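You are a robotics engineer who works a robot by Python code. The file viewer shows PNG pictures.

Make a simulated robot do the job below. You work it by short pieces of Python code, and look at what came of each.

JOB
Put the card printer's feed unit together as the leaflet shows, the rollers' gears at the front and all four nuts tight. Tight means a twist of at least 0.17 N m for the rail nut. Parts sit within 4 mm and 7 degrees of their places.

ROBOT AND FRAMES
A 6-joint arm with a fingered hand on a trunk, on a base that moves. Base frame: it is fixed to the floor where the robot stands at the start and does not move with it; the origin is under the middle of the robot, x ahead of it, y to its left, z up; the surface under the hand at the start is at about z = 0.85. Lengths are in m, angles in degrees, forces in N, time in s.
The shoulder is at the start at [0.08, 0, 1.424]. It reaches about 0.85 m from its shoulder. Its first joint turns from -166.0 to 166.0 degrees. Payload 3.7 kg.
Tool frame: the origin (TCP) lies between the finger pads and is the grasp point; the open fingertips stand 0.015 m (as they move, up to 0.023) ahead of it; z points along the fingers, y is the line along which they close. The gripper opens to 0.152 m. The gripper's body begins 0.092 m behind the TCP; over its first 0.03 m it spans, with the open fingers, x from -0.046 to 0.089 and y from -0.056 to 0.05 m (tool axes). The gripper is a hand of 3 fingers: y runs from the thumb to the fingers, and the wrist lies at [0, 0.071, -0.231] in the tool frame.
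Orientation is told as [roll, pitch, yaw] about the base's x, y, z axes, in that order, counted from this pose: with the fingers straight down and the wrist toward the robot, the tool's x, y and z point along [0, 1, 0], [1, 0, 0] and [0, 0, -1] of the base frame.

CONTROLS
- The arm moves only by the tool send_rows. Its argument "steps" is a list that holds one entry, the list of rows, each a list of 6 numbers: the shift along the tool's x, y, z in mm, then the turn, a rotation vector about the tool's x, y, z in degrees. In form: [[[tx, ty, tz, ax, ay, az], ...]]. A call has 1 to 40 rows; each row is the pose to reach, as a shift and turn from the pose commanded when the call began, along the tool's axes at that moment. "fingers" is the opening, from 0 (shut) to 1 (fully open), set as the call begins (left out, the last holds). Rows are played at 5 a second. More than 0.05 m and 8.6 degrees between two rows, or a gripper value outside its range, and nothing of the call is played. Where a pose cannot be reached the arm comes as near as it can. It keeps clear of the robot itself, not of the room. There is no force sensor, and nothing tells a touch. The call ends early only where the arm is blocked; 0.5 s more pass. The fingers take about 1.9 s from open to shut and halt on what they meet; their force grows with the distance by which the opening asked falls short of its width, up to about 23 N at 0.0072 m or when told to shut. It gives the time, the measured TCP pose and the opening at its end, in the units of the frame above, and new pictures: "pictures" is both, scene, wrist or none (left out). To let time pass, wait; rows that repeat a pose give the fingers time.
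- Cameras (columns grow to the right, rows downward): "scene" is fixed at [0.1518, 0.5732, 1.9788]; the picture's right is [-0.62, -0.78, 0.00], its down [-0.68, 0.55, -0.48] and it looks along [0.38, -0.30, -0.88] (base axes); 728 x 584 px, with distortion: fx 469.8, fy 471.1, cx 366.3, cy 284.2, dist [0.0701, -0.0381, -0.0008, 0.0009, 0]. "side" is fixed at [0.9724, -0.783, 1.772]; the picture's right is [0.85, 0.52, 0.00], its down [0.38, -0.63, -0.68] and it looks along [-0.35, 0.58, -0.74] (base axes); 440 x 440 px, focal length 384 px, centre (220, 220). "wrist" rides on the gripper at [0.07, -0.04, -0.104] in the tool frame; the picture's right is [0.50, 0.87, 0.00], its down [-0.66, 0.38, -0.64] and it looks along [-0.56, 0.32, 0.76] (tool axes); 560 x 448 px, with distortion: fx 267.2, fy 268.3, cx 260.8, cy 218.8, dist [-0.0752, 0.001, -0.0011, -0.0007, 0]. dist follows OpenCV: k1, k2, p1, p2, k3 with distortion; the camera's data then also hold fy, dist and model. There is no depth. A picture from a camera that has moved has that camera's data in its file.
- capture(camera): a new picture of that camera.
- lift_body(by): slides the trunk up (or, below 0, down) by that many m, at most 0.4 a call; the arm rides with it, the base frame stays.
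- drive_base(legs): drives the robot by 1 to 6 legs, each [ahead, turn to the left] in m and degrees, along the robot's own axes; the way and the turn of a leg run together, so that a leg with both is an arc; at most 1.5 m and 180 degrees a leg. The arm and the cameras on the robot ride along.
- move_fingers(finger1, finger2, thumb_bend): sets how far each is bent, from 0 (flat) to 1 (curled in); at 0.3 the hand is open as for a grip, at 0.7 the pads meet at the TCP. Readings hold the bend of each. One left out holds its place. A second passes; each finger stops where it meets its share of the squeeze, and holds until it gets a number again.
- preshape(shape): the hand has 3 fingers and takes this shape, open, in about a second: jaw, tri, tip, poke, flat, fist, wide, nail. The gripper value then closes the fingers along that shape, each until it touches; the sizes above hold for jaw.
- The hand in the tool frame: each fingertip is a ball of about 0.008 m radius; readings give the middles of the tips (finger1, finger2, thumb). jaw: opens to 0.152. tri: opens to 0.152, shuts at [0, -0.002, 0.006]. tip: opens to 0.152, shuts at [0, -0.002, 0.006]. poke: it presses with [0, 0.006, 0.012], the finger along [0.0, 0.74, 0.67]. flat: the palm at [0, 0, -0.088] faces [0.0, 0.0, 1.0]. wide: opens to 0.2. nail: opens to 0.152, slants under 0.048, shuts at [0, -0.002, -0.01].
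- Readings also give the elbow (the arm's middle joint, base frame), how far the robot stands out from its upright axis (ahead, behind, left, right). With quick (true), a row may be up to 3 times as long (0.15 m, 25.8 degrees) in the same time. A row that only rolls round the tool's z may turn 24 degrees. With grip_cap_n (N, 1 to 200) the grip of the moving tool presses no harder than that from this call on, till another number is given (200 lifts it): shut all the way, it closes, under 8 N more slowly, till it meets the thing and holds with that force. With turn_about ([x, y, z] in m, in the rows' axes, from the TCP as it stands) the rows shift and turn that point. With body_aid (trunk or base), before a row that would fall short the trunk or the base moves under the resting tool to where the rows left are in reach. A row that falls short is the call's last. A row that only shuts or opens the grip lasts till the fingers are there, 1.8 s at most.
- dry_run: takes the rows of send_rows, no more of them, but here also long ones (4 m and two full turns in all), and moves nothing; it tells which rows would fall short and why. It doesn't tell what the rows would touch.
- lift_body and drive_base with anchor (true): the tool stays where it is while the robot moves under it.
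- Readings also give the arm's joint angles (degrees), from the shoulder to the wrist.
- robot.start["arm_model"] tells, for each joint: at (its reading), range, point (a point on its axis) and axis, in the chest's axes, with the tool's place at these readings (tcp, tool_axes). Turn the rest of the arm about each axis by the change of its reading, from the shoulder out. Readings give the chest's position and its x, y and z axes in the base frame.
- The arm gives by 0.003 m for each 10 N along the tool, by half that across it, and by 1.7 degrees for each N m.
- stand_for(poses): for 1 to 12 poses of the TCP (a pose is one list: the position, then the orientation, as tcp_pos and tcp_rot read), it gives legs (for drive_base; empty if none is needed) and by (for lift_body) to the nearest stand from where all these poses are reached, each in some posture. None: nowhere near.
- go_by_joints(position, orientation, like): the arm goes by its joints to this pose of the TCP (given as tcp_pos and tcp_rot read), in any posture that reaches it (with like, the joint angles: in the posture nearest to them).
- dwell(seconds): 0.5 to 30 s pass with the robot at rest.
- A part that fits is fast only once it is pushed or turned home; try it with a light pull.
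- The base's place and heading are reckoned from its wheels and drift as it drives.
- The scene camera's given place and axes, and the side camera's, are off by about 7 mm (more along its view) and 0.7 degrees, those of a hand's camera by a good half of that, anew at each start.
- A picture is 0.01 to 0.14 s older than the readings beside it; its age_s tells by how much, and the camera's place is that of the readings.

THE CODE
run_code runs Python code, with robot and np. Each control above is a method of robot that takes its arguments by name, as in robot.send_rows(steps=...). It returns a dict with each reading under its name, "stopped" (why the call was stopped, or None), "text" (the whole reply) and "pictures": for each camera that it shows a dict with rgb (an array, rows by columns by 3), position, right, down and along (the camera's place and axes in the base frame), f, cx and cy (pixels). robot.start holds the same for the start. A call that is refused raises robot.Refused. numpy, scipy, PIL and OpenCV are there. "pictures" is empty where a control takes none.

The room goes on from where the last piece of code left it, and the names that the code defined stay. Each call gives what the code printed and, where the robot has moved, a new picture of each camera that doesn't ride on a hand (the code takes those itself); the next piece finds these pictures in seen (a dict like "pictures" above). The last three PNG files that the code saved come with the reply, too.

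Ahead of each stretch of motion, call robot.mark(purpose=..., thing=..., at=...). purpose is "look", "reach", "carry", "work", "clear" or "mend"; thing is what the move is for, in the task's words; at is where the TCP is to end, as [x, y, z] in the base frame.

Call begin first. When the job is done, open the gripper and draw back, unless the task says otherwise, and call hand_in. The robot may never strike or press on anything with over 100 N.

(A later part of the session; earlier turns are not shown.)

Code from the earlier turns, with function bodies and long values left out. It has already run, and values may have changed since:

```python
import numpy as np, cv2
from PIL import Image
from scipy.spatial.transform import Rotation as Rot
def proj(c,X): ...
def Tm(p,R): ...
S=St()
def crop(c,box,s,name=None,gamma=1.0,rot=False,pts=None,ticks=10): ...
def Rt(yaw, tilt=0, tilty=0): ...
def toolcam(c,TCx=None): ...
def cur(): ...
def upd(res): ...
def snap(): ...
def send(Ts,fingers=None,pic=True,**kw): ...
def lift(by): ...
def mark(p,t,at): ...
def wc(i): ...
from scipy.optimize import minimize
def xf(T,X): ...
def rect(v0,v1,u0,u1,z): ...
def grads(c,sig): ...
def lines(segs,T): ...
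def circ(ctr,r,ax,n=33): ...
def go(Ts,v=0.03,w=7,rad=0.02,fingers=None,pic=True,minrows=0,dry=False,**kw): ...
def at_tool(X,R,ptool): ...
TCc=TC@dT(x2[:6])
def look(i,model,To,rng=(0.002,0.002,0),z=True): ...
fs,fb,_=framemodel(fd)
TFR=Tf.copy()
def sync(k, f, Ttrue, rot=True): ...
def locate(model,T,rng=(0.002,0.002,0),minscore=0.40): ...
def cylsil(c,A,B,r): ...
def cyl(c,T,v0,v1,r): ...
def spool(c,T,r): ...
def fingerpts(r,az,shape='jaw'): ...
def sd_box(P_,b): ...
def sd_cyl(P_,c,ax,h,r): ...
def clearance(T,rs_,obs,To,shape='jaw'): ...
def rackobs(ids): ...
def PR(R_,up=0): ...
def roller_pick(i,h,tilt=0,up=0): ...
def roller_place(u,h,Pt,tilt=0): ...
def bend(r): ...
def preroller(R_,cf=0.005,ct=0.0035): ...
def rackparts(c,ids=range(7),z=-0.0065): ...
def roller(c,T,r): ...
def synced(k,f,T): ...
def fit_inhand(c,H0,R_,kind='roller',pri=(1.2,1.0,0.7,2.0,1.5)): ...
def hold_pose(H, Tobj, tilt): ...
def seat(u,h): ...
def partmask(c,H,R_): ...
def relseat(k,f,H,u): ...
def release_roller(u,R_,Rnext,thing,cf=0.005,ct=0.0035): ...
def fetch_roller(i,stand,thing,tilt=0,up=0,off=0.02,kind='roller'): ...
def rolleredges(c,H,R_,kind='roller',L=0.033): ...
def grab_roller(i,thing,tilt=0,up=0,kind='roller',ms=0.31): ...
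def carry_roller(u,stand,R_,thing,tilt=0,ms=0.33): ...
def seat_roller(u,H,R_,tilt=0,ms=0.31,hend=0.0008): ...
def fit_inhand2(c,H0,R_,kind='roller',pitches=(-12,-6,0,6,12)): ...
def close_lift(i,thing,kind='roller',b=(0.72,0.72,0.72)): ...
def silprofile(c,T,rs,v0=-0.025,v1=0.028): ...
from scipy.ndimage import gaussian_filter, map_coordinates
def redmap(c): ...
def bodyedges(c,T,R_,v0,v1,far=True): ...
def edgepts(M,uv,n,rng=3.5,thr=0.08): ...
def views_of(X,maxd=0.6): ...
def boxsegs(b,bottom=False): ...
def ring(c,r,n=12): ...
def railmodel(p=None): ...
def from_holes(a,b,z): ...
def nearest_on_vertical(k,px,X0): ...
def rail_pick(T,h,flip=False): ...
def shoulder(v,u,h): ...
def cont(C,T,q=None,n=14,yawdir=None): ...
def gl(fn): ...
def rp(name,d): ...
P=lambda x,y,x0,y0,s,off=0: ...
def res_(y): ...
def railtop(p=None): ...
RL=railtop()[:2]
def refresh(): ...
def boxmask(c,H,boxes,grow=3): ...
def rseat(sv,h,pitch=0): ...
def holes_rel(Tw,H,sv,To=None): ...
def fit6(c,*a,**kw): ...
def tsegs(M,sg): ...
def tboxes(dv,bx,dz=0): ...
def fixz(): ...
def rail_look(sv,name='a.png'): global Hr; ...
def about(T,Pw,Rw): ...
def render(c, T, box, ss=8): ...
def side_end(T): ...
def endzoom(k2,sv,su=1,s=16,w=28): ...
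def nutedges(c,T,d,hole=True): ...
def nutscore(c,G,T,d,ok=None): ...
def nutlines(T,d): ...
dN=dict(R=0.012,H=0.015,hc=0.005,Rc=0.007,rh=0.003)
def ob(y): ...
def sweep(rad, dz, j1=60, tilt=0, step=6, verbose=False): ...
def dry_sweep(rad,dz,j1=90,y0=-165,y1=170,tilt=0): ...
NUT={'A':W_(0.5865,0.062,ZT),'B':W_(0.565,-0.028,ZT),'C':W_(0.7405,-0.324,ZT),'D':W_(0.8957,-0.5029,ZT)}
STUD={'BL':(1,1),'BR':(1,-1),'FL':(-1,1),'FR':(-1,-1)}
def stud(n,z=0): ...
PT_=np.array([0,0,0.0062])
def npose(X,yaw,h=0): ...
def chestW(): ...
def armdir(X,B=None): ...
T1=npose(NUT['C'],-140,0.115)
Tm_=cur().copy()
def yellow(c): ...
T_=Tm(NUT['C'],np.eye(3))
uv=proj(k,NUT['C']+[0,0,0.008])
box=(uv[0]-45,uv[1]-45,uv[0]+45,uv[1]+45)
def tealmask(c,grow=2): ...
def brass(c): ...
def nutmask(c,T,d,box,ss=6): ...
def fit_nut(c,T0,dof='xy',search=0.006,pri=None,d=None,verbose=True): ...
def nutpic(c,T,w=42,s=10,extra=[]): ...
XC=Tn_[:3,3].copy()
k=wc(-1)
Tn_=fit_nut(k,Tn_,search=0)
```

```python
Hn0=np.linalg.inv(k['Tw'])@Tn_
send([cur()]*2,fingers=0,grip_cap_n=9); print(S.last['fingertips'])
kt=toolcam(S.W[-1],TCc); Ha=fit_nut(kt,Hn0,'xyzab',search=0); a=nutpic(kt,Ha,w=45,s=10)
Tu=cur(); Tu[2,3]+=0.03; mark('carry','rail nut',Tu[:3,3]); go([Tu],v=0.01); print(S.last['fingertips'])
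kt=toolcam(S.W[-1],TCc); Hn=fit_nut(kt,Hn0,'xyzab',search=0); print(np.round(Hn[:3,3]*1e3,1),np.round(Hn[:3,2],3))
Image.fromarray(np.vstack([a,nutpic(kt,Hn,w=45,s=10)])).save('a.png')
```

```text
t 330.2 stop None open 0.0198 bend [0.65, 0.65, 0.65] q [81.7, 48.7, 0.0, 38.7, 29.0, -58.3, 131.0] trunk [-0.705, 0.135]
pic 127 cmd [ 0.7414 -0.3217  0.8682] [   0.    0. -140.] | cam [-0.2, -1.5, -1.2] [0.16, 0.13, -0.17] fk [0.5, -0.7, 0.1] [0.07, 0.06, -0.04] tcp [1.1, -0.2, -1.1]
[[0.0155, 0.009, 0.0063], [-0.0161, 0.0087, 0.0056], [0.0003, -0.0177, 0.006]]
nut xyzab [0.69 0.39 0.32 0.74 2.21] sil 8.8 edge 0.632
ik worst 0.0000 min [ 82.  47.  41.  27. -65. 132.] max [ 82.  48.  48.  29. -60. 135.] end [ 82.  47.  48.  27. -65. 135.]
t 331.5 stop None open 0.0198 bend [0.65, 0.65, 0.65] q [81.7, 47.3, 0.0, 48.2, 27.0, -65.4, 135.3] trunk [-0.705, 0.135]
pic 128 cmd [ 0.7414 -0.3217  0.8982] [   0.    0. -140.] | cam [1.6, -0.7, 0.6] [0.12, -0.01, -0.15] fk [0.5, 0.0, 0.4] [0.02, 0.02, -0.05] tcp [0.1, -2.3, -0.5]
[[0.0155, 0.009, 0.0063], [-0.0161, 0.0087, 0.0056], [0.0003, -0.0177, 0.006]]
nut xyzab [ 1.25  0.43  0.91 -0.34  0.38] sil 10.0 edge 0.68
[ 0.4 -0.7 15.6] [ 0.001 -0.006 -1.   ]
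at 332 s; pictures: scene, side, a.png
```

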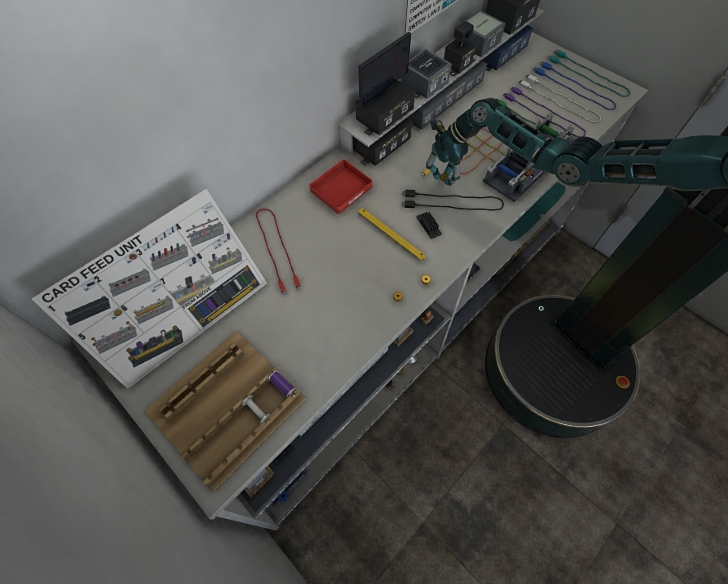

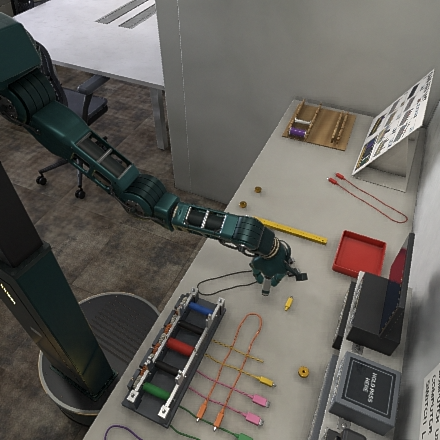

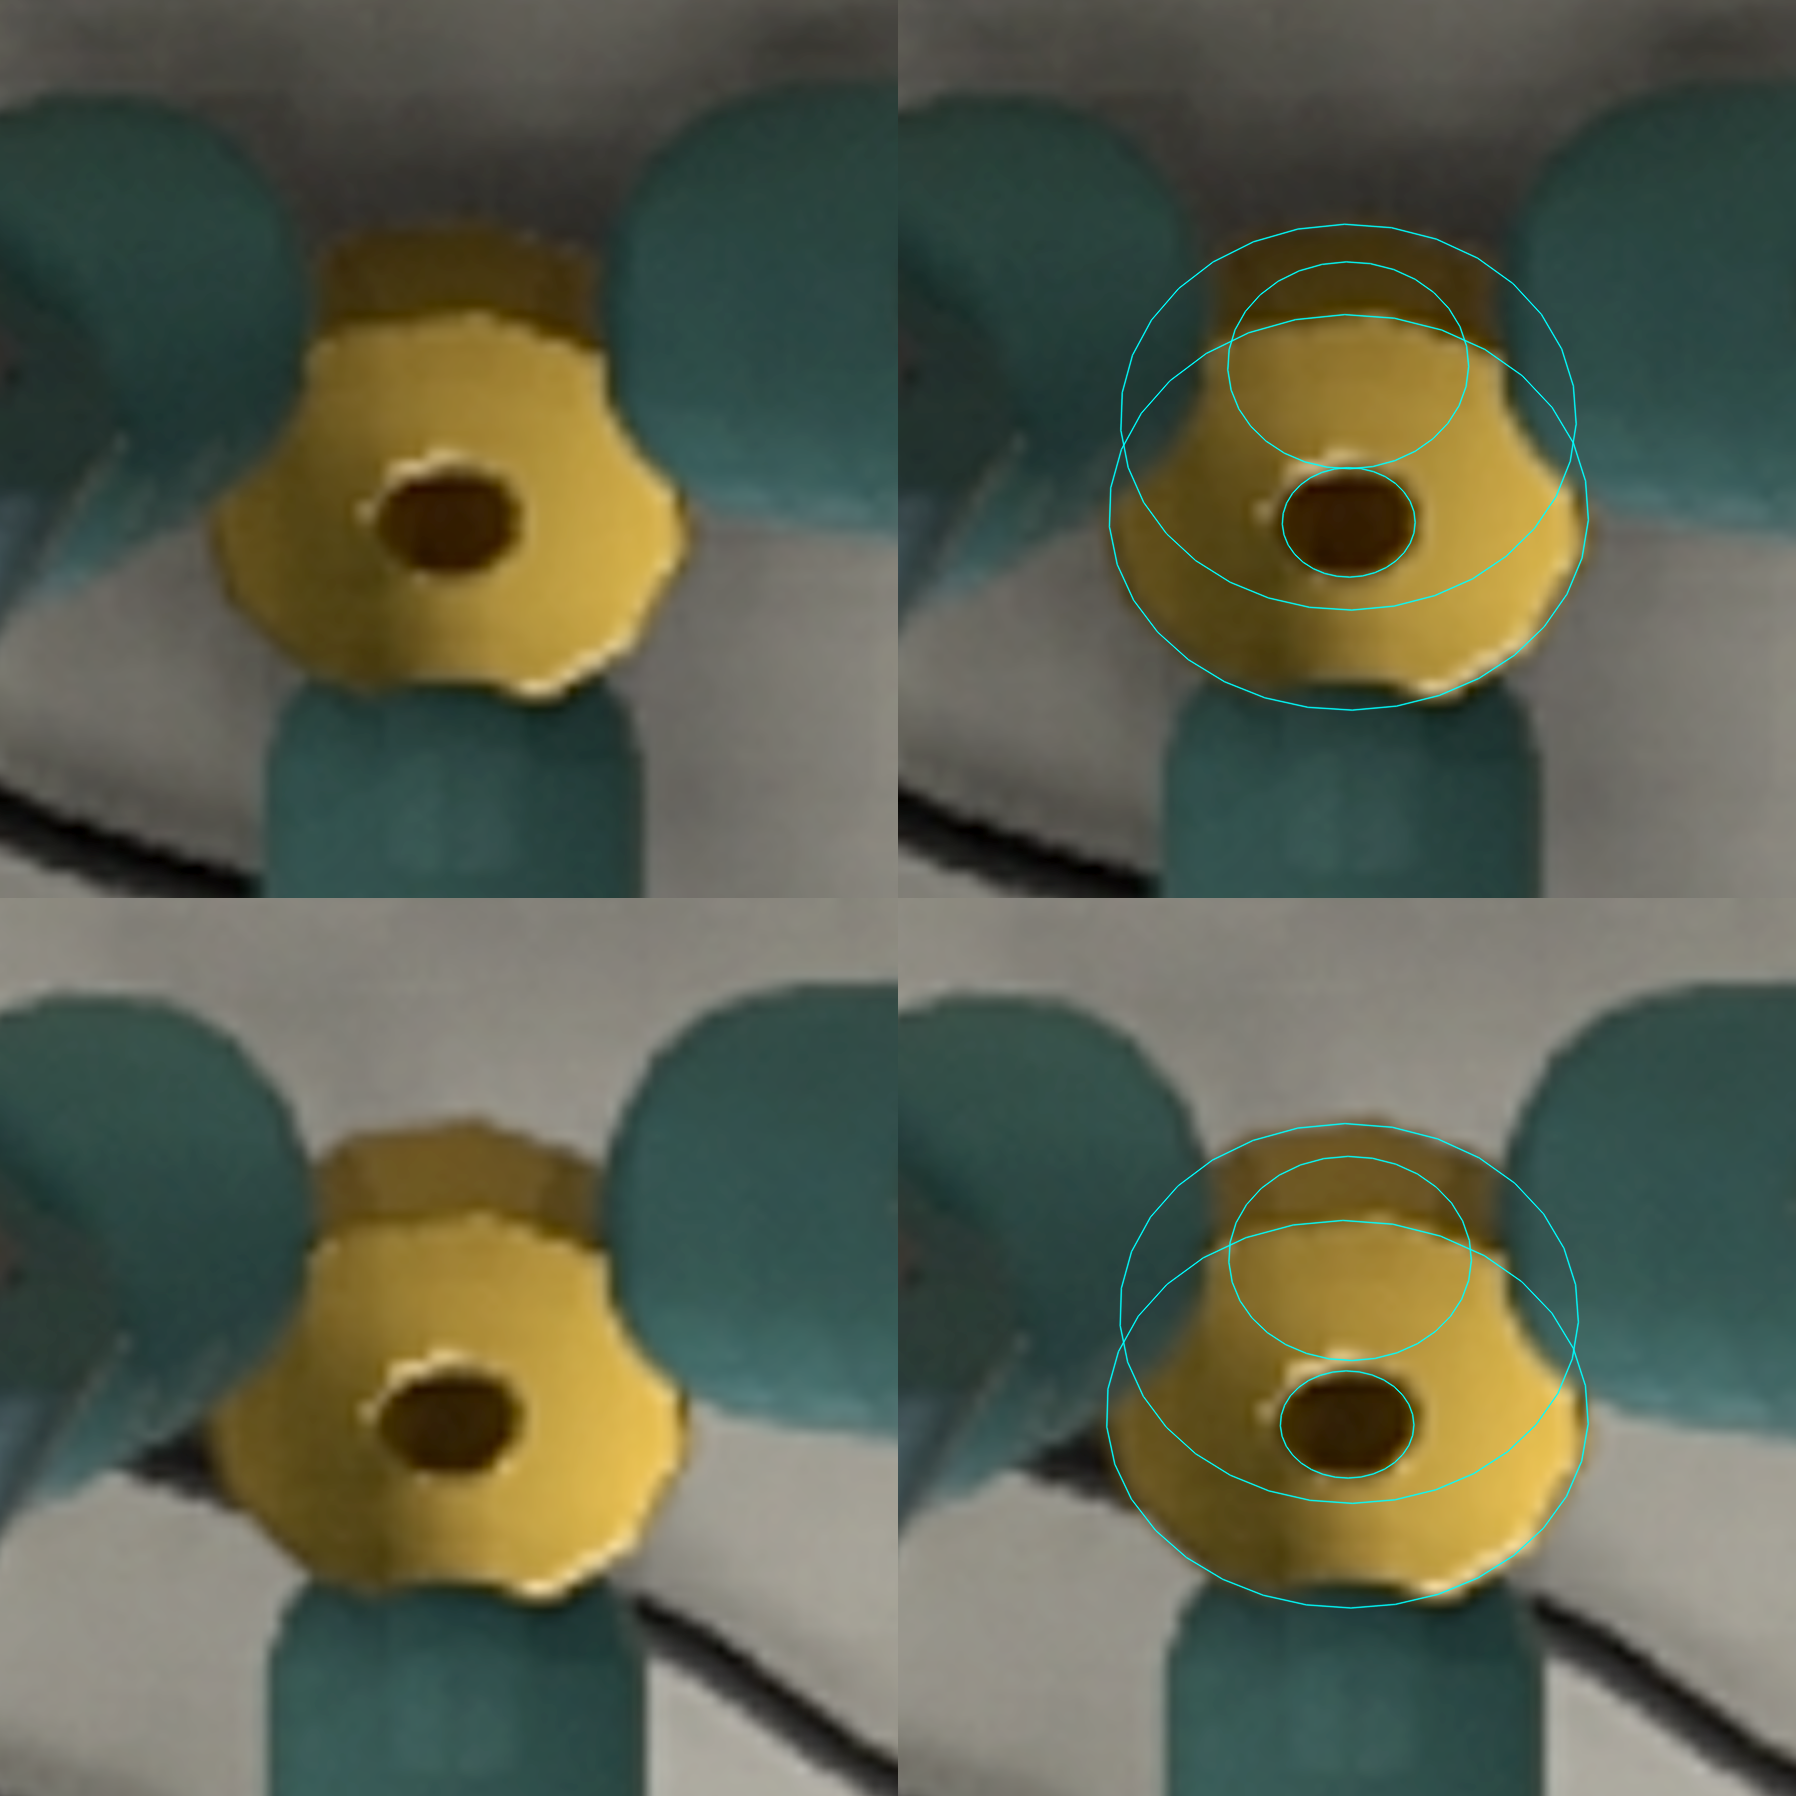

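```python
HN=np.array([-0.0001,-0.00035,0.0164])   # the nut's underside in the tool frame
def nut_at(X,yaw,HN_=None): return at_tool(X,Rt(yaw),HN if HN_ is None else HN_)
ad,rad_=armdir(stud('FL')); print(ad,rad_)
mark('carry','rail nut',nut_at(stud('FL',0.02),ad-60)[:3,3])
lift(0.133); fixz(); print(S.zc)
Th=nut_at(stud('FL',0.042),ad-62)
T1=nut_at(stud('FL',0.085),ad-85)
go([T1,Th],dry=True)
```

```text
-8.637632290249337 0.4294710816807111
t 333.8 stop None open 0.0198 bend [0.65, 0.65, 0.65] q [81.7, 47.4, 0.0, 48.0, 27.0, -65.3, 135.2] trunk [-0.838, 0.002]
1.4775
ik worst 0.0098 min [  83.   27.   53.   29. -115.   65.] max [ 99.  45.  80.  42. -69. 132.] end [  98.   30.   65.   36. -115.   65.]
would fall short: row 11, 12 (row 11: joint 5 at its end (1 is at the shoulder); short by 0.004 m and 3.0 degrees; no clear posture reaches the last pose from here; it does with the base -0.1 m ahead and 0.0 to the left; it does with the tool turned by [7.0, -13.0, 0.0] degrees about the base axes; with body_aid the robot looks for a place from which the rows are in reach)
fingertips at the last pose, as now bent (base frame): [[0.643, -0.29, 0.954], [0.616, -0.305, 0.954], [0.617, -0.274, 0.954]]
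at 334 s; pictures: scene, side
```

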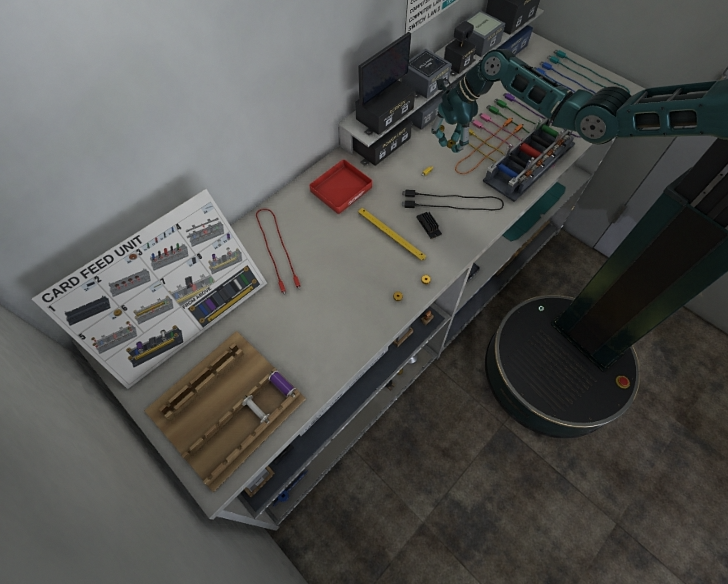

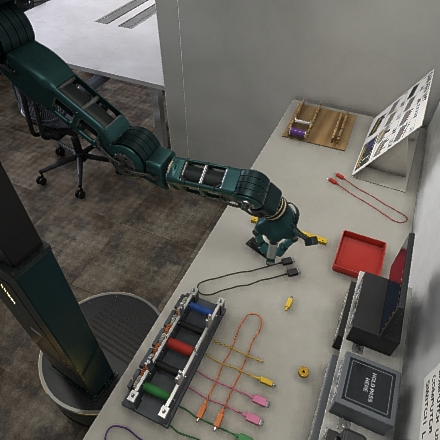

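```python
YW=ad-74
go([nut_at(stud('FL',0.085),ad-95),nut_at(stud('FL',0.04),YW)],v=0.03)
RLz=0.001
def railsin(dz): return tsegs(Tm([0.038,0,dz],np.eye(3)),RL[0])+tsegs(Tm([-0.038,0,dz],np.eye(3)),RL[0])
def frame2(dz=0.001):
    keep=[s for s in fs if not(abs(s[0][2])<1e-6 and min(s[0][0],s[1][0])>-0.05)]
    studs=[x for sv in(-1,1) for su in (-1,1) for x in ring((sv*0.038,su*0.145,0.02),0.002,8)]
    R_=[s for s in railsin(dz) if np.linalg.norm(np.subtract(s[0],s[1]))>0.0025]
    return keep+R_+studs,list(fb)+tboxes(0.038,RL[1],dz)+tboxes(-0.038,RL[1],dz)
FR2=frame2()
def nutmask_hand(c):
    boxmask(c,Tm(HN,np.diag([1,-1,-1])),[(-0.0125,0.0125,-0.0125,0.0125,0.005,0.015),(-0.007,0.007,-0.007,0.007,0,0.005)],2)
nutmask_hand(S.W[-1]); k,f=look(-1,FR2,TFR,(0.004,0.004,0.75))
crop(k,(100,0,560,380),3.5,'a.png',1.4,pts=lines(FR2[0],f.T));
```

```text
ik worst 0.0000 min [  83.   25.   53.   28. -111.   75.] max [100.  45.  84.  42. -69. 133.] end [  99.   28.   69.   39. -111.   75.]
t 336.4 stop None open 0.0203 bend [0.66, 0.65, 0.65] q [98.9, 28.0, 0.0, 68.8, 38.9, -111.0, 75.0] trunk [-0.838, 0.002]
pic 129 cmd [ 0.5737 -0.4312  0.9586] [  0.     0.   -82.64] | cam [2.0, -1.2, -0.6] [0.13, -0.13, 0.23] fk [1.0, -0.7, 0.1] [0.0, -0.2, 0.16] tcp [0.8, -1.0, -0.0]
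fit 0.511 median 0.268 dv,du mm [0.6 2.3] yaw -0.09 dz [0.8] n [541]
at 336 s; pictures: scene, side, a.png
```

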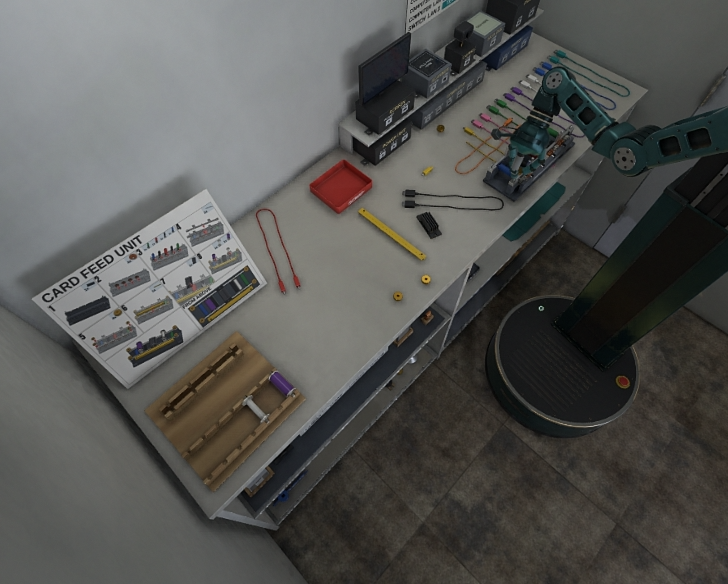

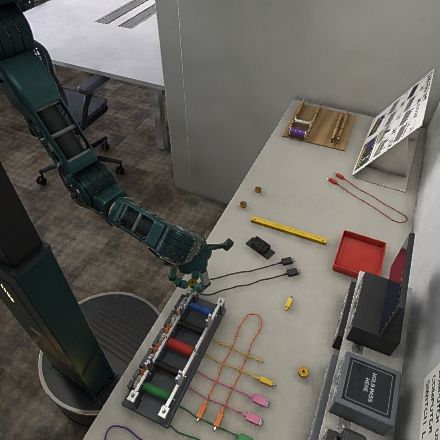

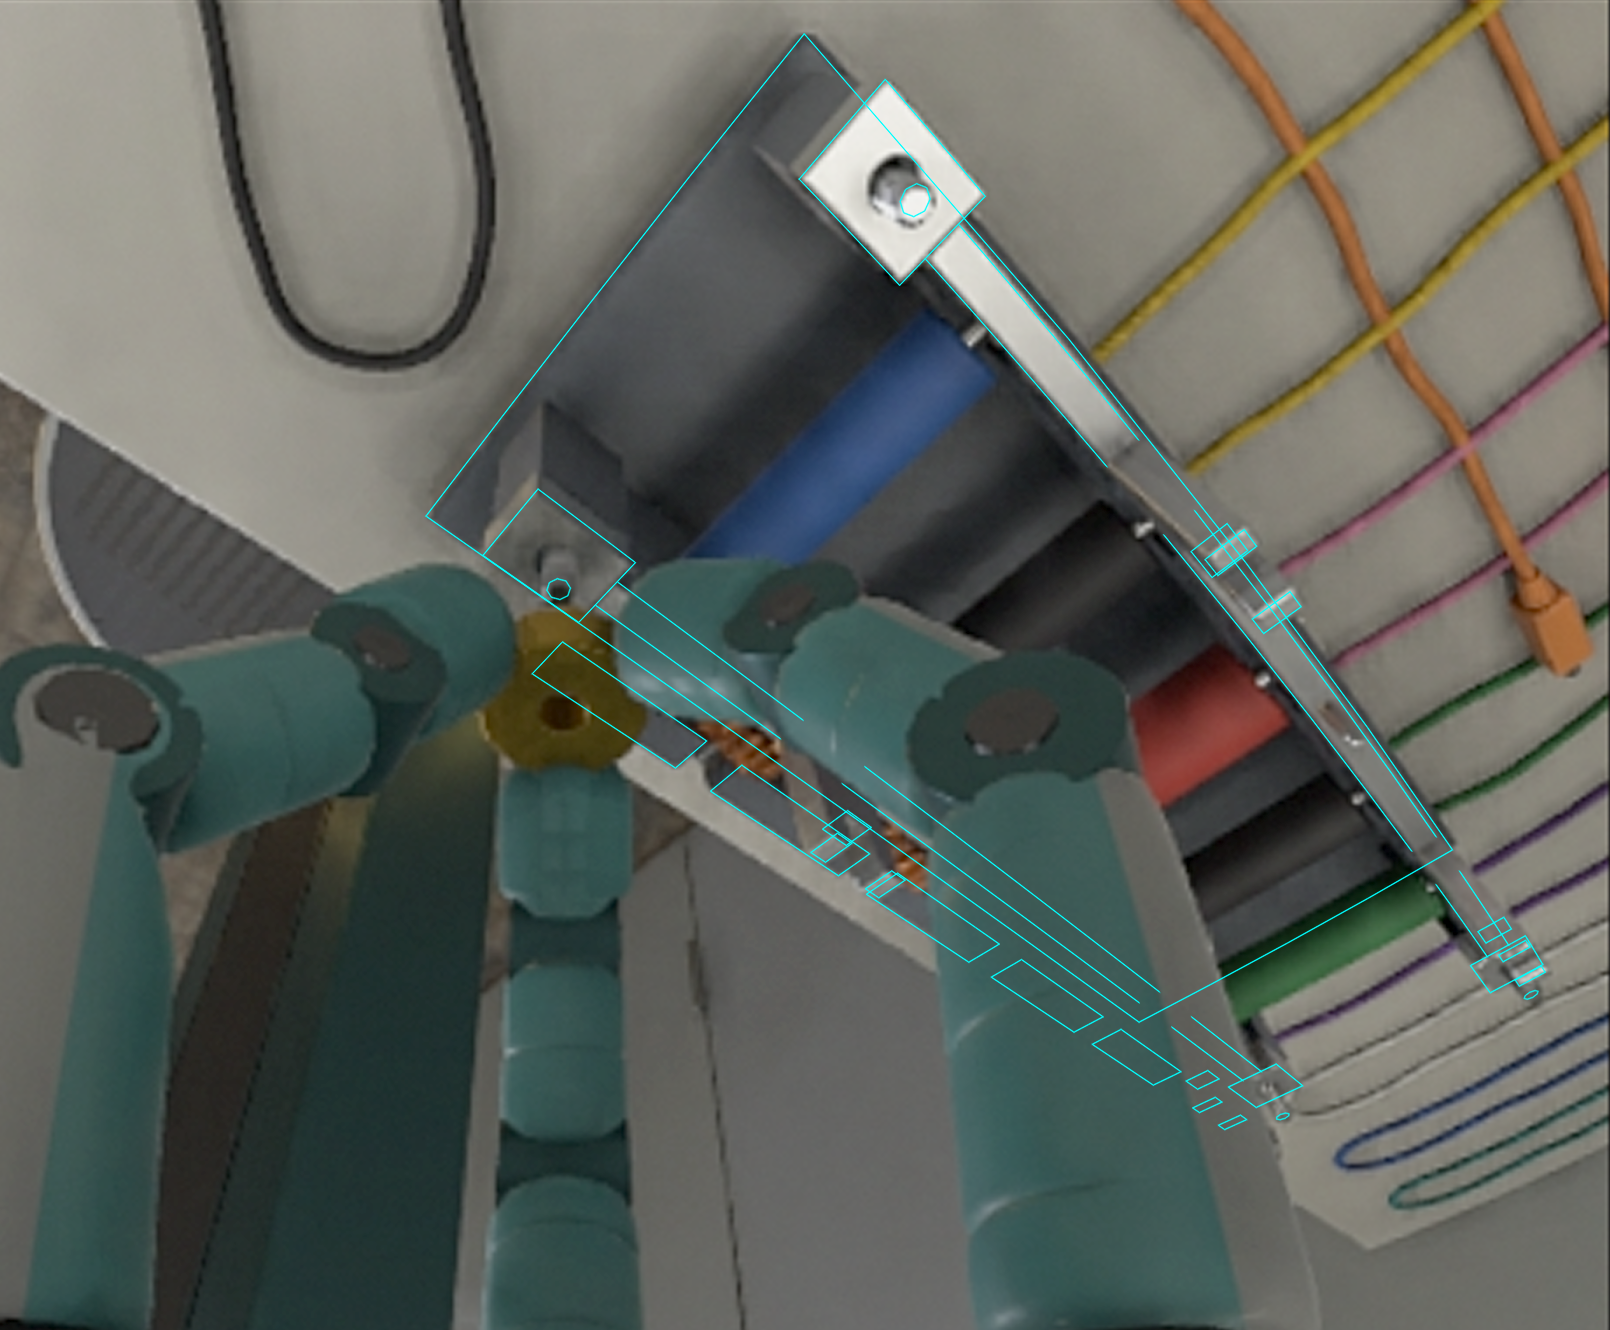

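```python
def nut_look(n,model=None,rng=(0.002,0.002,0),name='a.png',held=True,pic=True):
    model=model or FR2
    if held: nutmask_hand(S.W[-1])
    k,f=look(-1,model,TFR,rng); k2=synced(k,f,TFR)
    e=xf(np.linalg.inv(TFR),xf(k2['Tw'],HN))-[STUD[n][0]*0.038,STUD[n][1]*0.145,0]; print('grip axis rel stud',np.round(e*1e3,1))
    if pic:
        box=(205,135,315,245); Ts=Tm(stud(n),TFR[:3,:3])
        L=[xf(Ts,circ((0,0,0.02),0.002,2)),xf(Ts,circ((0,0,0.0093),0.003,2))]+lines(rect(-0.008,0.008,-0.011,0.011,0.0093),Ts)
        if held: L+=nutlines(k2['Tw']@Tm(HN,np.diag([1,-1,-1])),dN)[:3]
        Image.fromarray(np.hstack([crop(k2,box,8,None,1.5),crop(k2,box,8,None,1.5,pts=L)])).save(name)
    return k,f,e
k,f,e=nut_look('FL',name='b.png'); sync(k,f,TFR)
go([nut_at(stud('FL',0.032),YW),nut_at(stud('FL',0.0235),YW)],v=0.005,rad=0.003)
k,f,e=nut_look('FL')
```

```text
fit 0.511 median 0.336 dv,du mm [0.6 2.3] yaw -0.09 dz [0.8] n [541]
grip axis rel stud [-0.1 -1.4 39. ]
base [ 0.1365 -0.4484  0.    ] 81.74 object seen higher by mm 0.8
sync shift mm [ 1.  -0.6 -1. ] [ 0.07 -0.16  0.2 ]
ik worst 0.0000 min [  99.   28.   65.   38. -110.   73.] max [  99.   28.   68.   39. -108.   75.] end [  99.   28.   65.   38. -108.   73.]
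t 337.9 stop None open 0.0206 bend [0.66, 0.65, 0.65] q [98.8, 27.8, 0.0, 65.8, 38.1, -108.1, 73.3] trunk [-0.838, 0.002]
pic 130 cmd [ 0.5737 -0.4312  0.9421] [  0.     0.   -82.64] | cam [0.1, -0.6, 0.2] [-0.03, 0.06, -0.18] fk [-1.0, 0.6, 0.9] [-0.04, -0.01, -0.22] tcp [-0.7, 0.2, 1.3]
fit 0.523 median 0.295 dv,du mm [ 0.2 -0.1] yaw -0.01 dz [-0.] n [531]
grip axis rel stud [-0.3 -0.3 23.9]
at 338 s; pictures: scene, side, b.png, a.png
```

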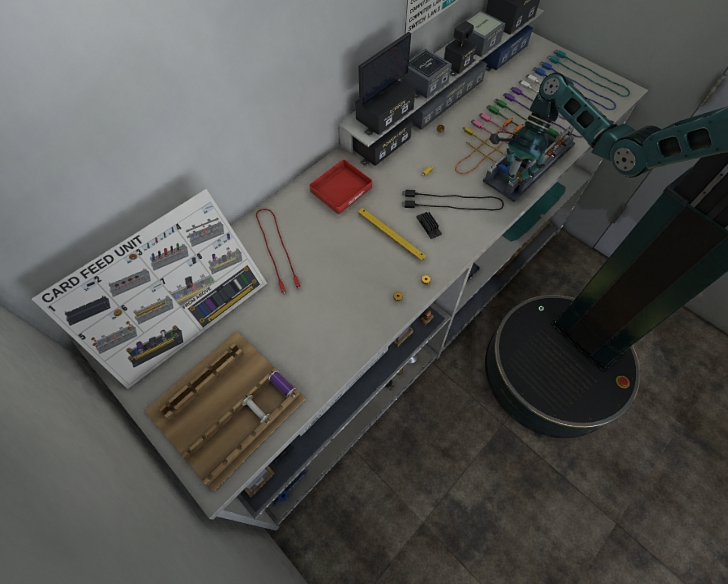

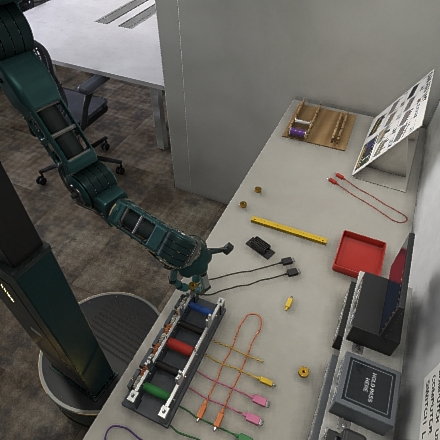

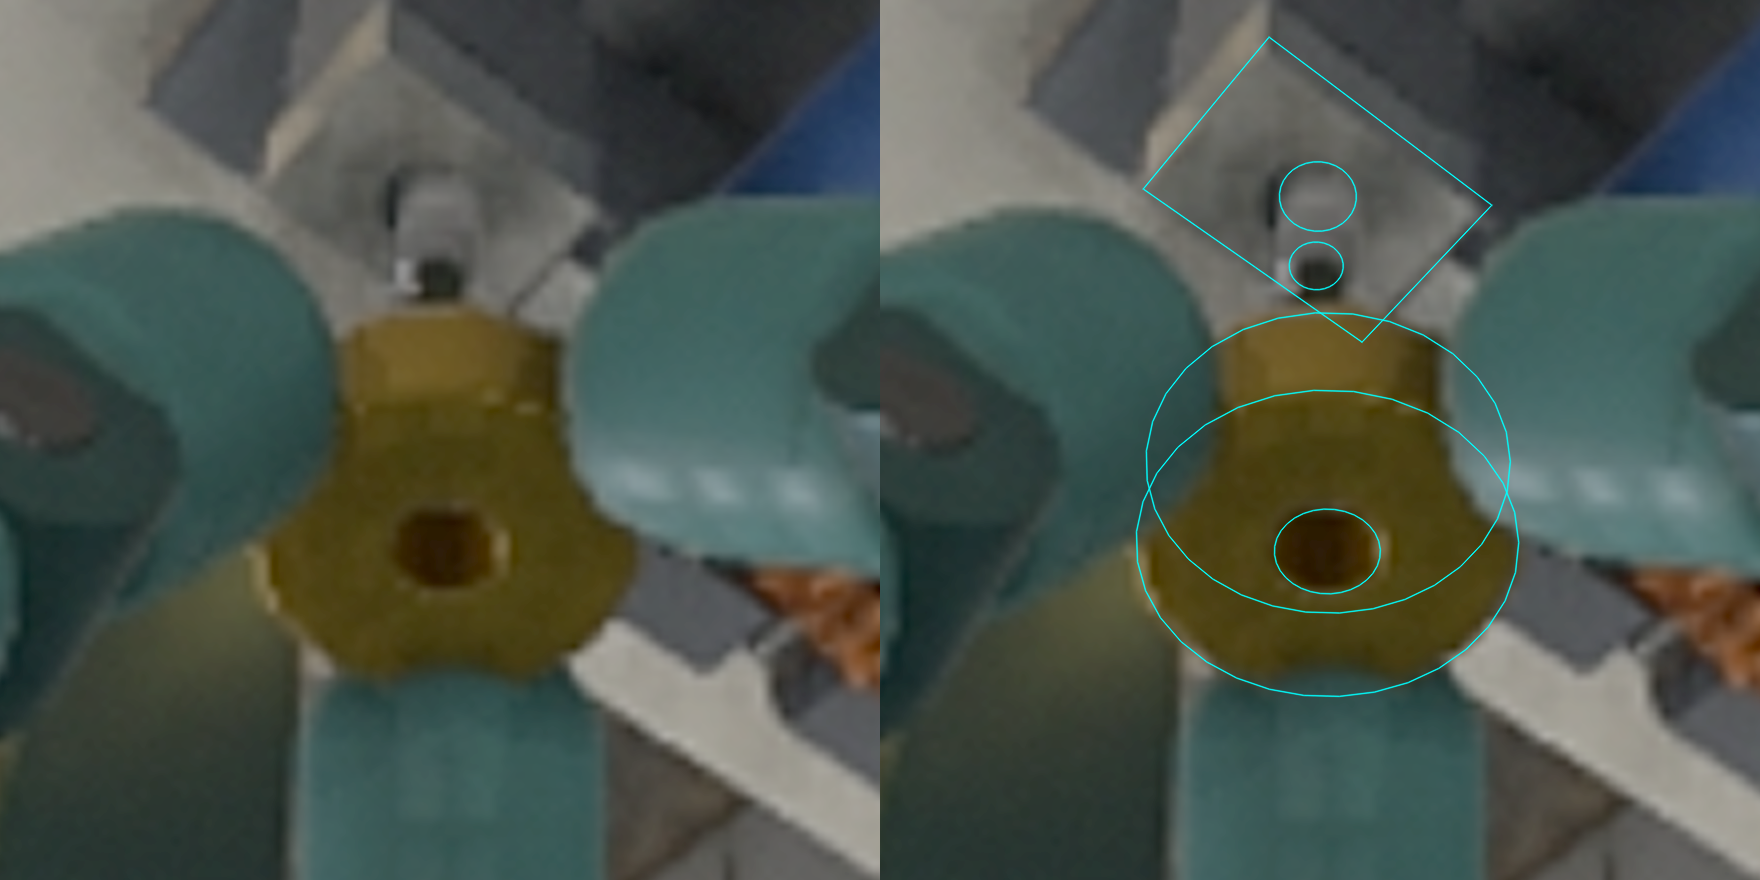

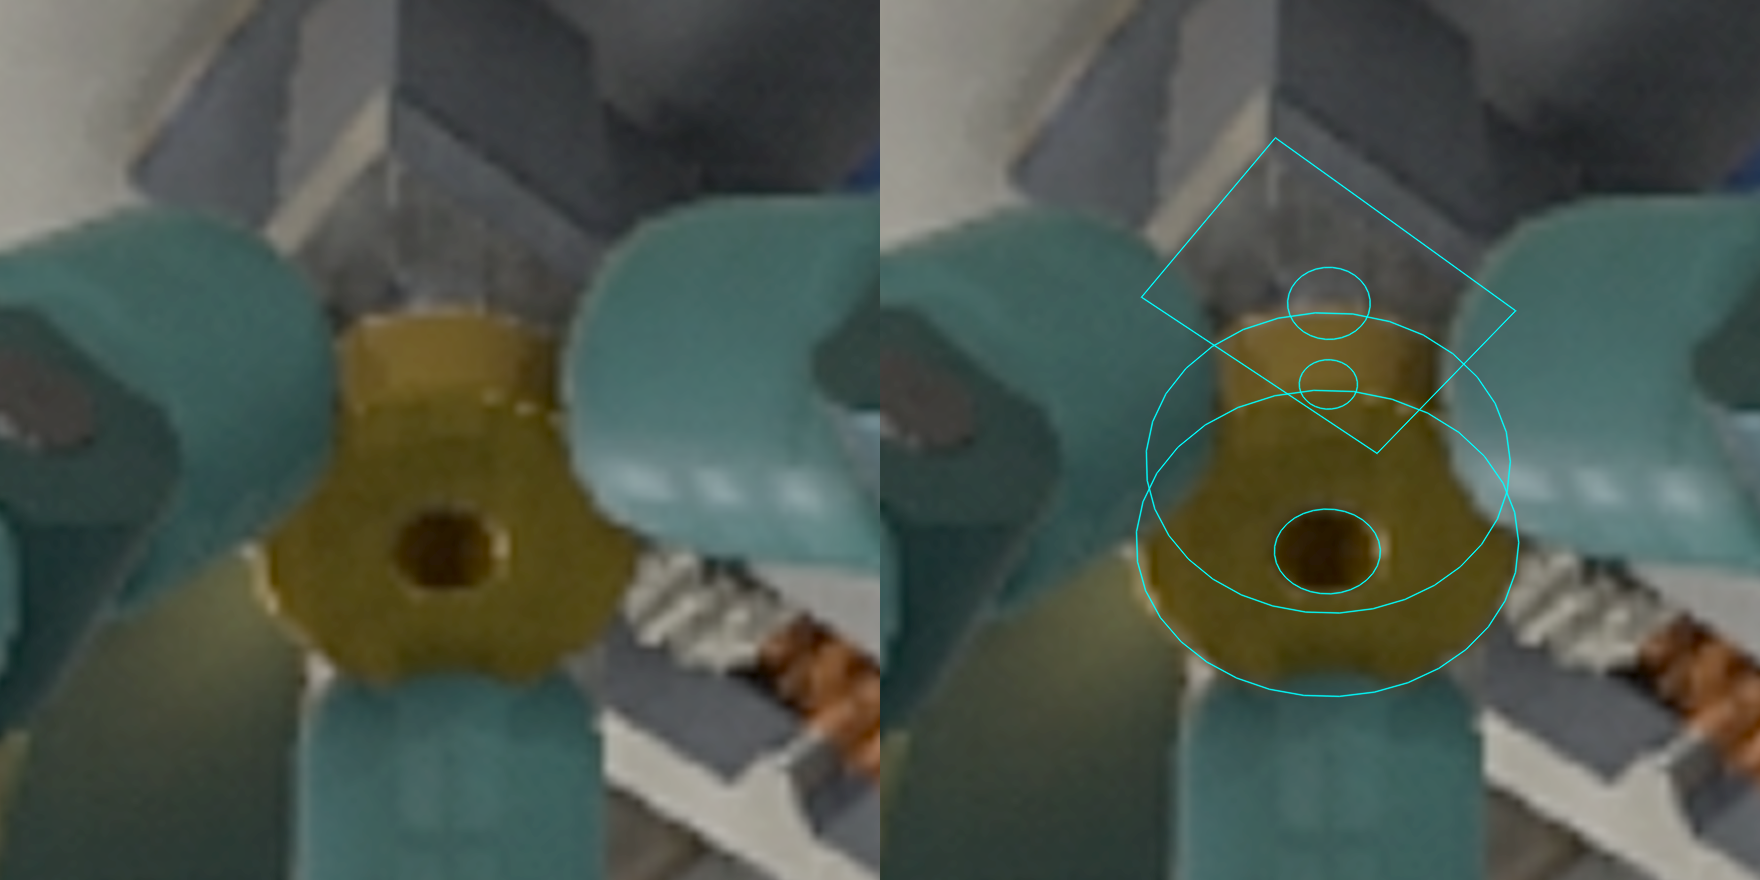

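```python
T2=cur(); T2[:3,3]+=TFR[:3,:3]@np.array([0,0,-0.0065]); go([T2],v=0.0025)
k,f,e=nut_look('FL'); print(S.last['fingertips'])
kt=toolcam(S.W[-1],TCc); H0_=Tm(HN,np.diag([1,-1,-1])); Hb=fit_nut(toolcam(S.W[-2],TCc),H0_,'xy',search=0); Ha=fit_nut(kt,H0_,'xy',search=0)
```

```text
ik worst 0.0000 min [  99.   28.   64.   38. -108.   72.] max [  99.   28.   65.   38. -107.   73.] end [  99.   28.   64.   38. -107.   72.]
t 339.2 stop None open 0.0202 bend [0.65, 0.65, 0.65] q [98.7, 28.0, 0.0, 64.2, 37.8, -106.9, 72.3] trunk [-0.838, 0.002]
pic 131 cmd [ 0.5737 -0.4312  0.9356] [  0.     0.   -82.64] | cam [0.0, -0.8, 0.8] [-0.05, 0.11, -0.15] fk [-0.4, -0.3, 1.6] [-0.17, 0.01, -0.11] tcp [-0.0, -0.2, 1.3]
fit 0.534 median 0.311 dv,du mm [ 0.9 -0.2] yaw 0.09 dz [-0.3] n [523]
grip axis rel stud [-0.3  0.1 18.1]
[[0.0155, 0.009, 0.0063], [-0.0158, 0.0088, 0.0055], [0.0003, -0.0177, 0.006]]
nut xy [0.03 0.17] sil 73.6 edge 0.473
nut xy [0.2 0.1] sil 75.4 edge 0.501
at 339 s; pictures: scene, side, a.png
```

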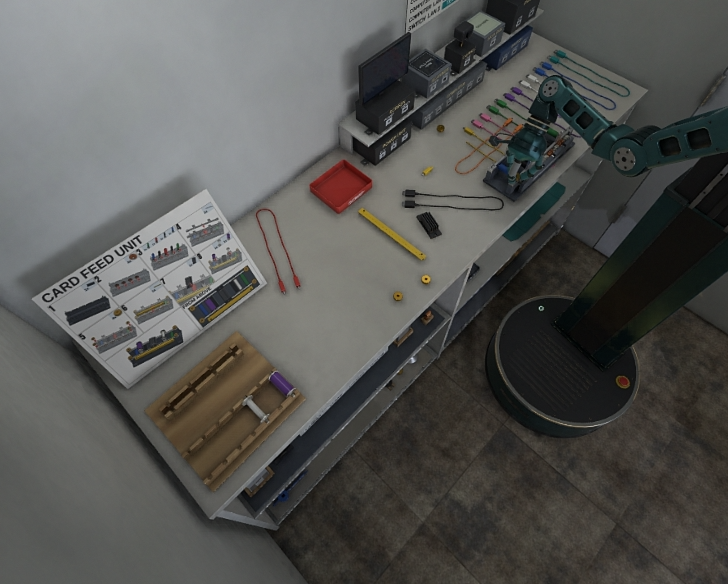

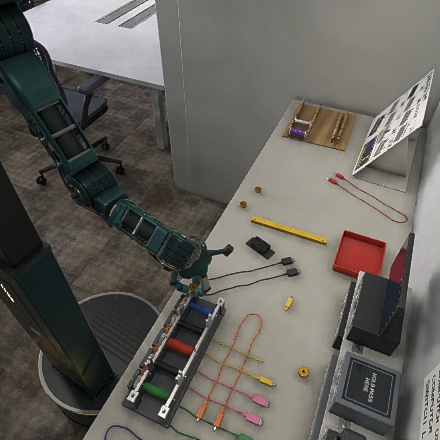

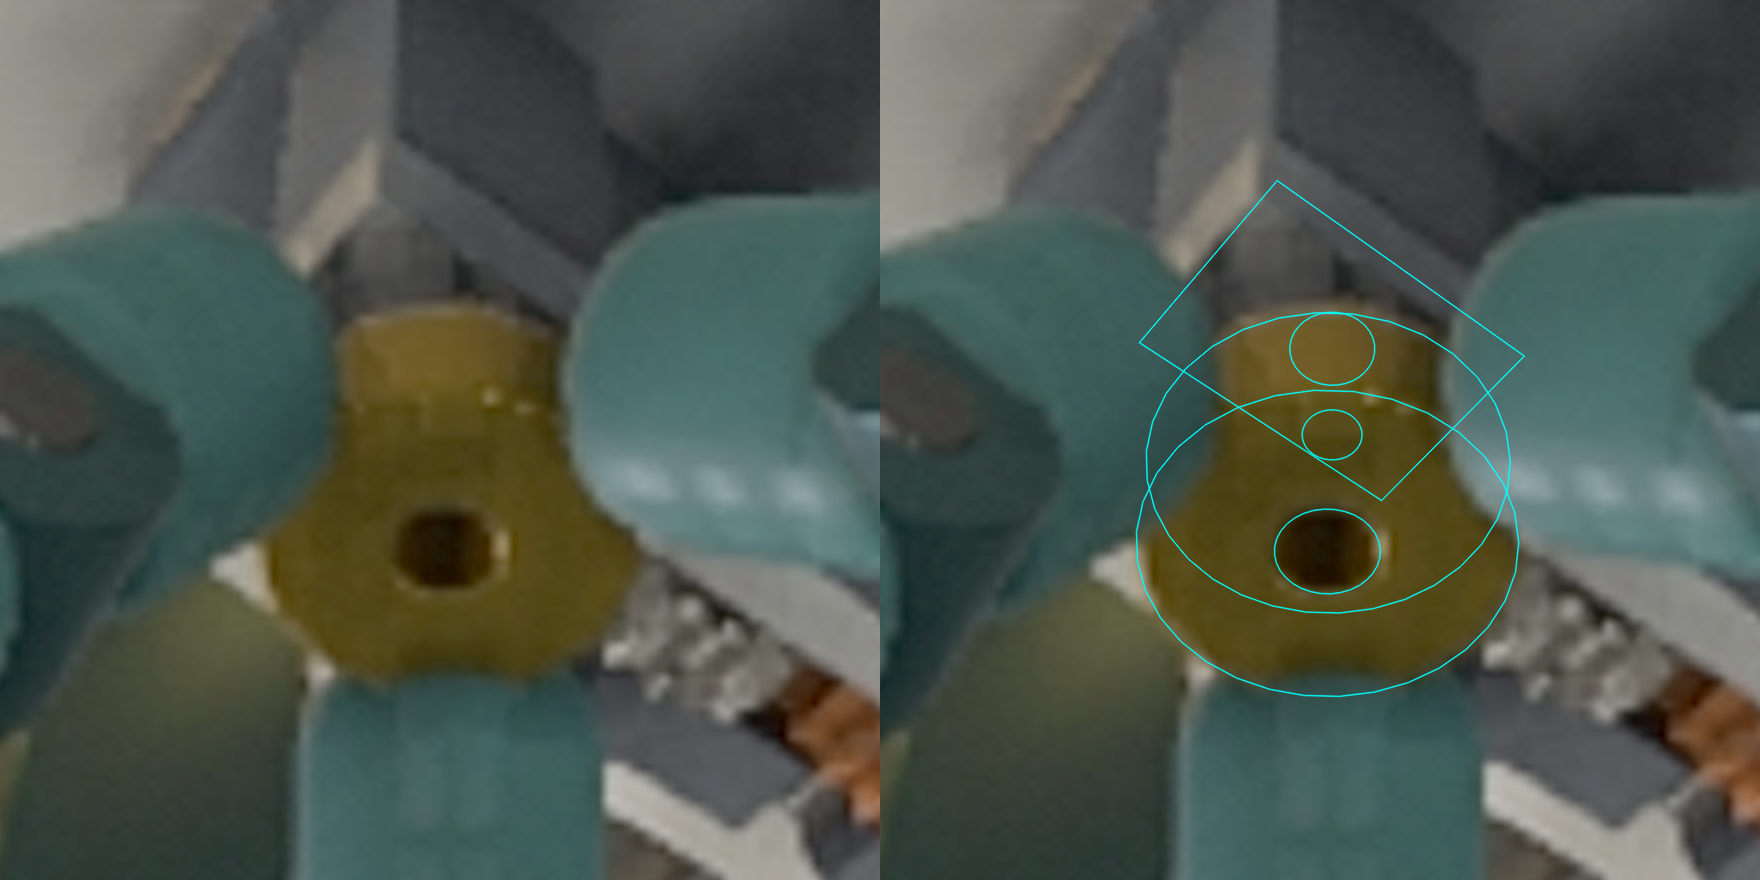

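```python
T2=cur(); T2[2,3]-=0.003; go([T2],v=0.002)
k,f,e=nut_look('FL'); print(S.last['fingertips']); Ha=fit_nut(toolcam(S.W[-1],TCc),H0_,'xy',search=0)
```

```text
ik worst 0.0000 min [  99.   28.   63.   38. -107.   72.] max [  99.   28.   63.   38. -106.   72.] end [  99.   28.   63.   38. -106.   72.]
t 340.3 stop None open 0.0202 bend [0.65, 0.65, 0.65] q [98.7, 28.1, 0.0, 63.3, 37.7, -106.3, 71.8] trunk [-0.838, 0.002]
pic 132 cmd [ 0.5737 -0.4312  0.9326] [  0.     0.   -82.64] | cam [-0.4, -1.1, -0.1] [-0.06, 0.07, -0.15] fk [-0.3, -0.4, 1.3] [-0.14, -0.04, -0.1] tcp [-1.8, -0.6, 0.3]
fit 0.546 median 0.312 dv,du mm [ 0.8 -0.4] yaw 0.09 dz [-0.6] n [509]
grip axis rel stud [-0.1  0.2 15. ]
[[0.0155, 0.009, 0.0063], [-0.0158, 0.0088, 0.0055], [0.0003, -0.0177, 0.006]]
nut xy [0.31 0.2 ] sil 60.6 edge 0.462
at 340 s; pictures: scene, side, a.png
```

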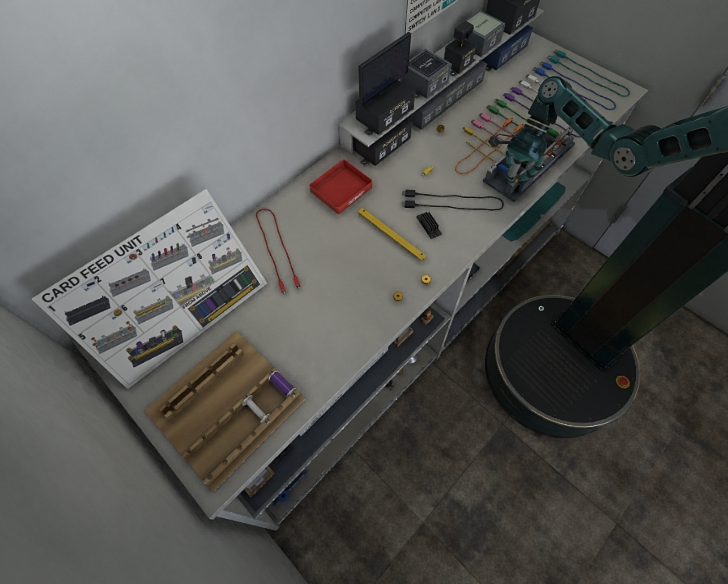

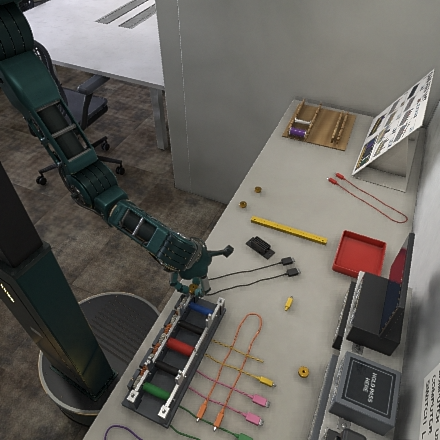

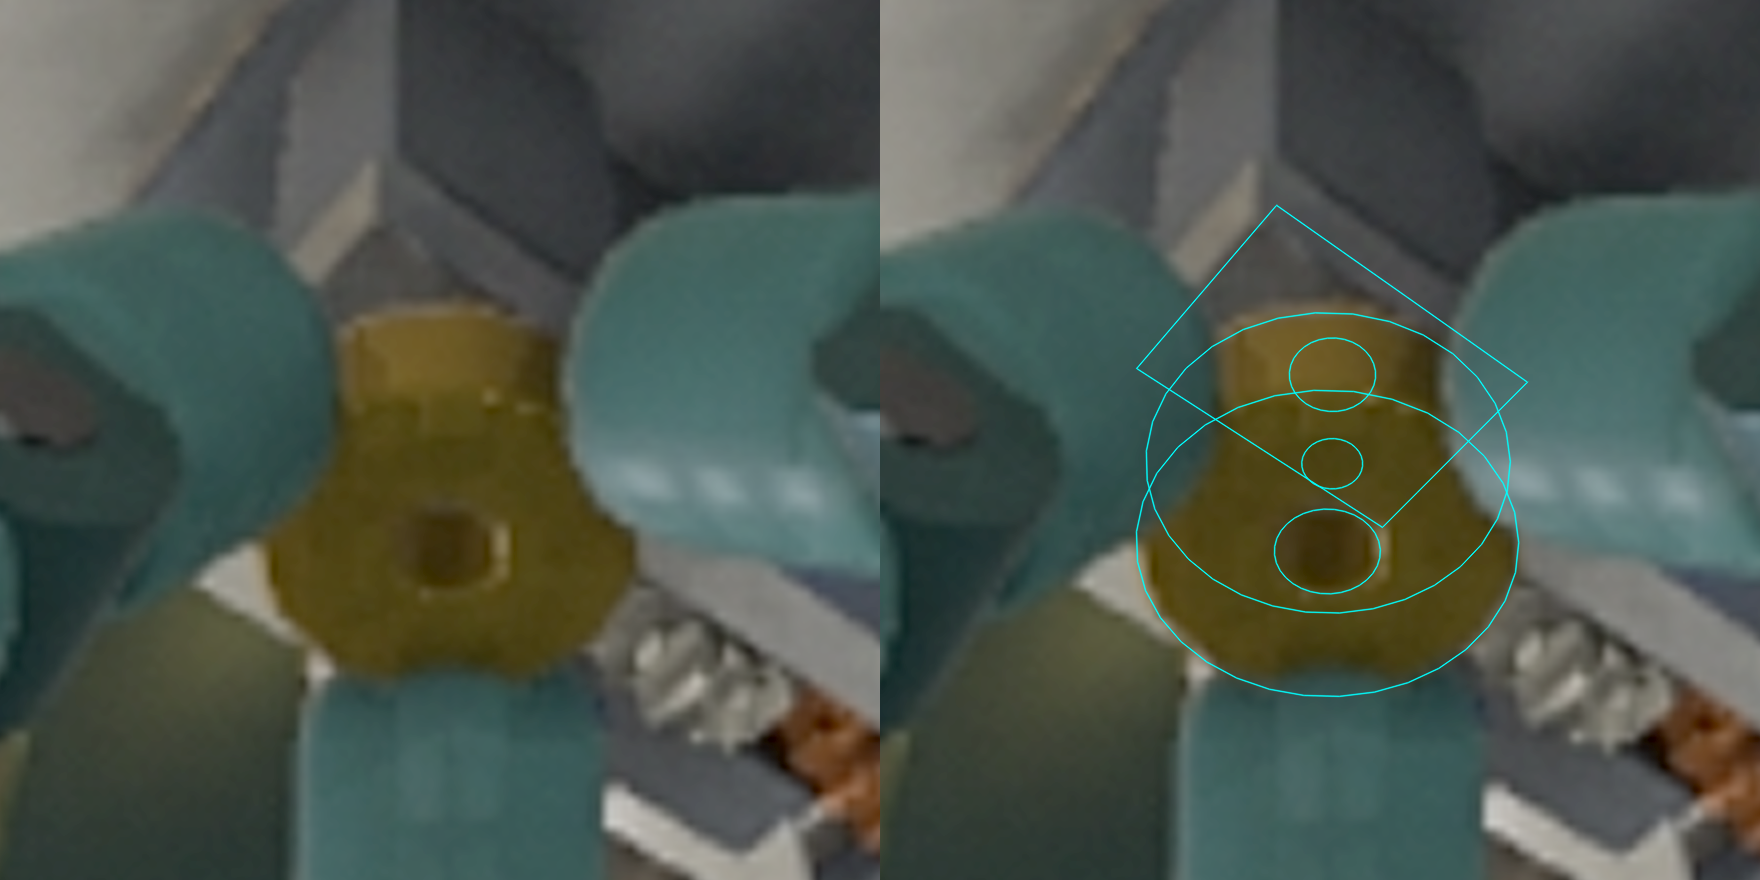

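```python
import inspect
print(S.last['text'])
print(dN,HN,PT_,YW)
c=snap()
k,f,e=nut_look('FL')
```

```text
time_s: 340.3
tcp_pos: [0.6256, -0.2892, 0.9329]
tcp_rot: [0.1, 0.0, -73.3]
opening: 0.0202
shape: tri
bend: [0.65, 0.65, 0.65]
fingertips: [[0.0155, 0.009, 0.0063], [-0.0158, 0.0088, 0.0055], [0.0003, -0.0177, 0.006]]
joint angles: [98.7, 28.1, 0.0, 63.3, 37.7, -106.3, 71.8]
elbow: [0.3845, -0.3209, 1.1925]
joints allow a turn about the tool's z of: [100.0, -20.0]
trunk travel left (down, up): [-0.838, 0.002]
robot x, y, heading: [0.1973, -0.3756, 91.2]
stands out: [0.268, 0.268, 0.304, 0.512]
chest position: [0.1968, -0.377, 1.4776]
chest axes: [[-0.0201, 0.9998, 0.0], [-0.9998, -0.0201, 0.0002], [0.0002, 0.0, 1.0]]
{'R': 0.0119, 'H': 0.0145, 'hc': 0.0058, 'Rc': 0.0065, 'rh': 0.0033} [-0.0001  -0.00035  0.0164 ] [0.     0.     0.0062] -82.63763229024934
pic 133 cmd [ 0.5737 -0.4312  0.9326] [  0.     0.   -82.64] | cam [-0.4, -1.1, -0.1] [-0.06, 0.07, -0.15] fk [-0.3, -0.4, 1.3] [-0.14, -0.04, -0.1] tcp [-1.8, -0.6, 0.3]
fit 0.546 median 0.312 dv,du mm [ 0.8 -0.4] yaw 0.09 dz [-0.6] n [509]
grip axis rel stud [-0.2  0.2 15. ]
at 340 s; pictures: a.png
```

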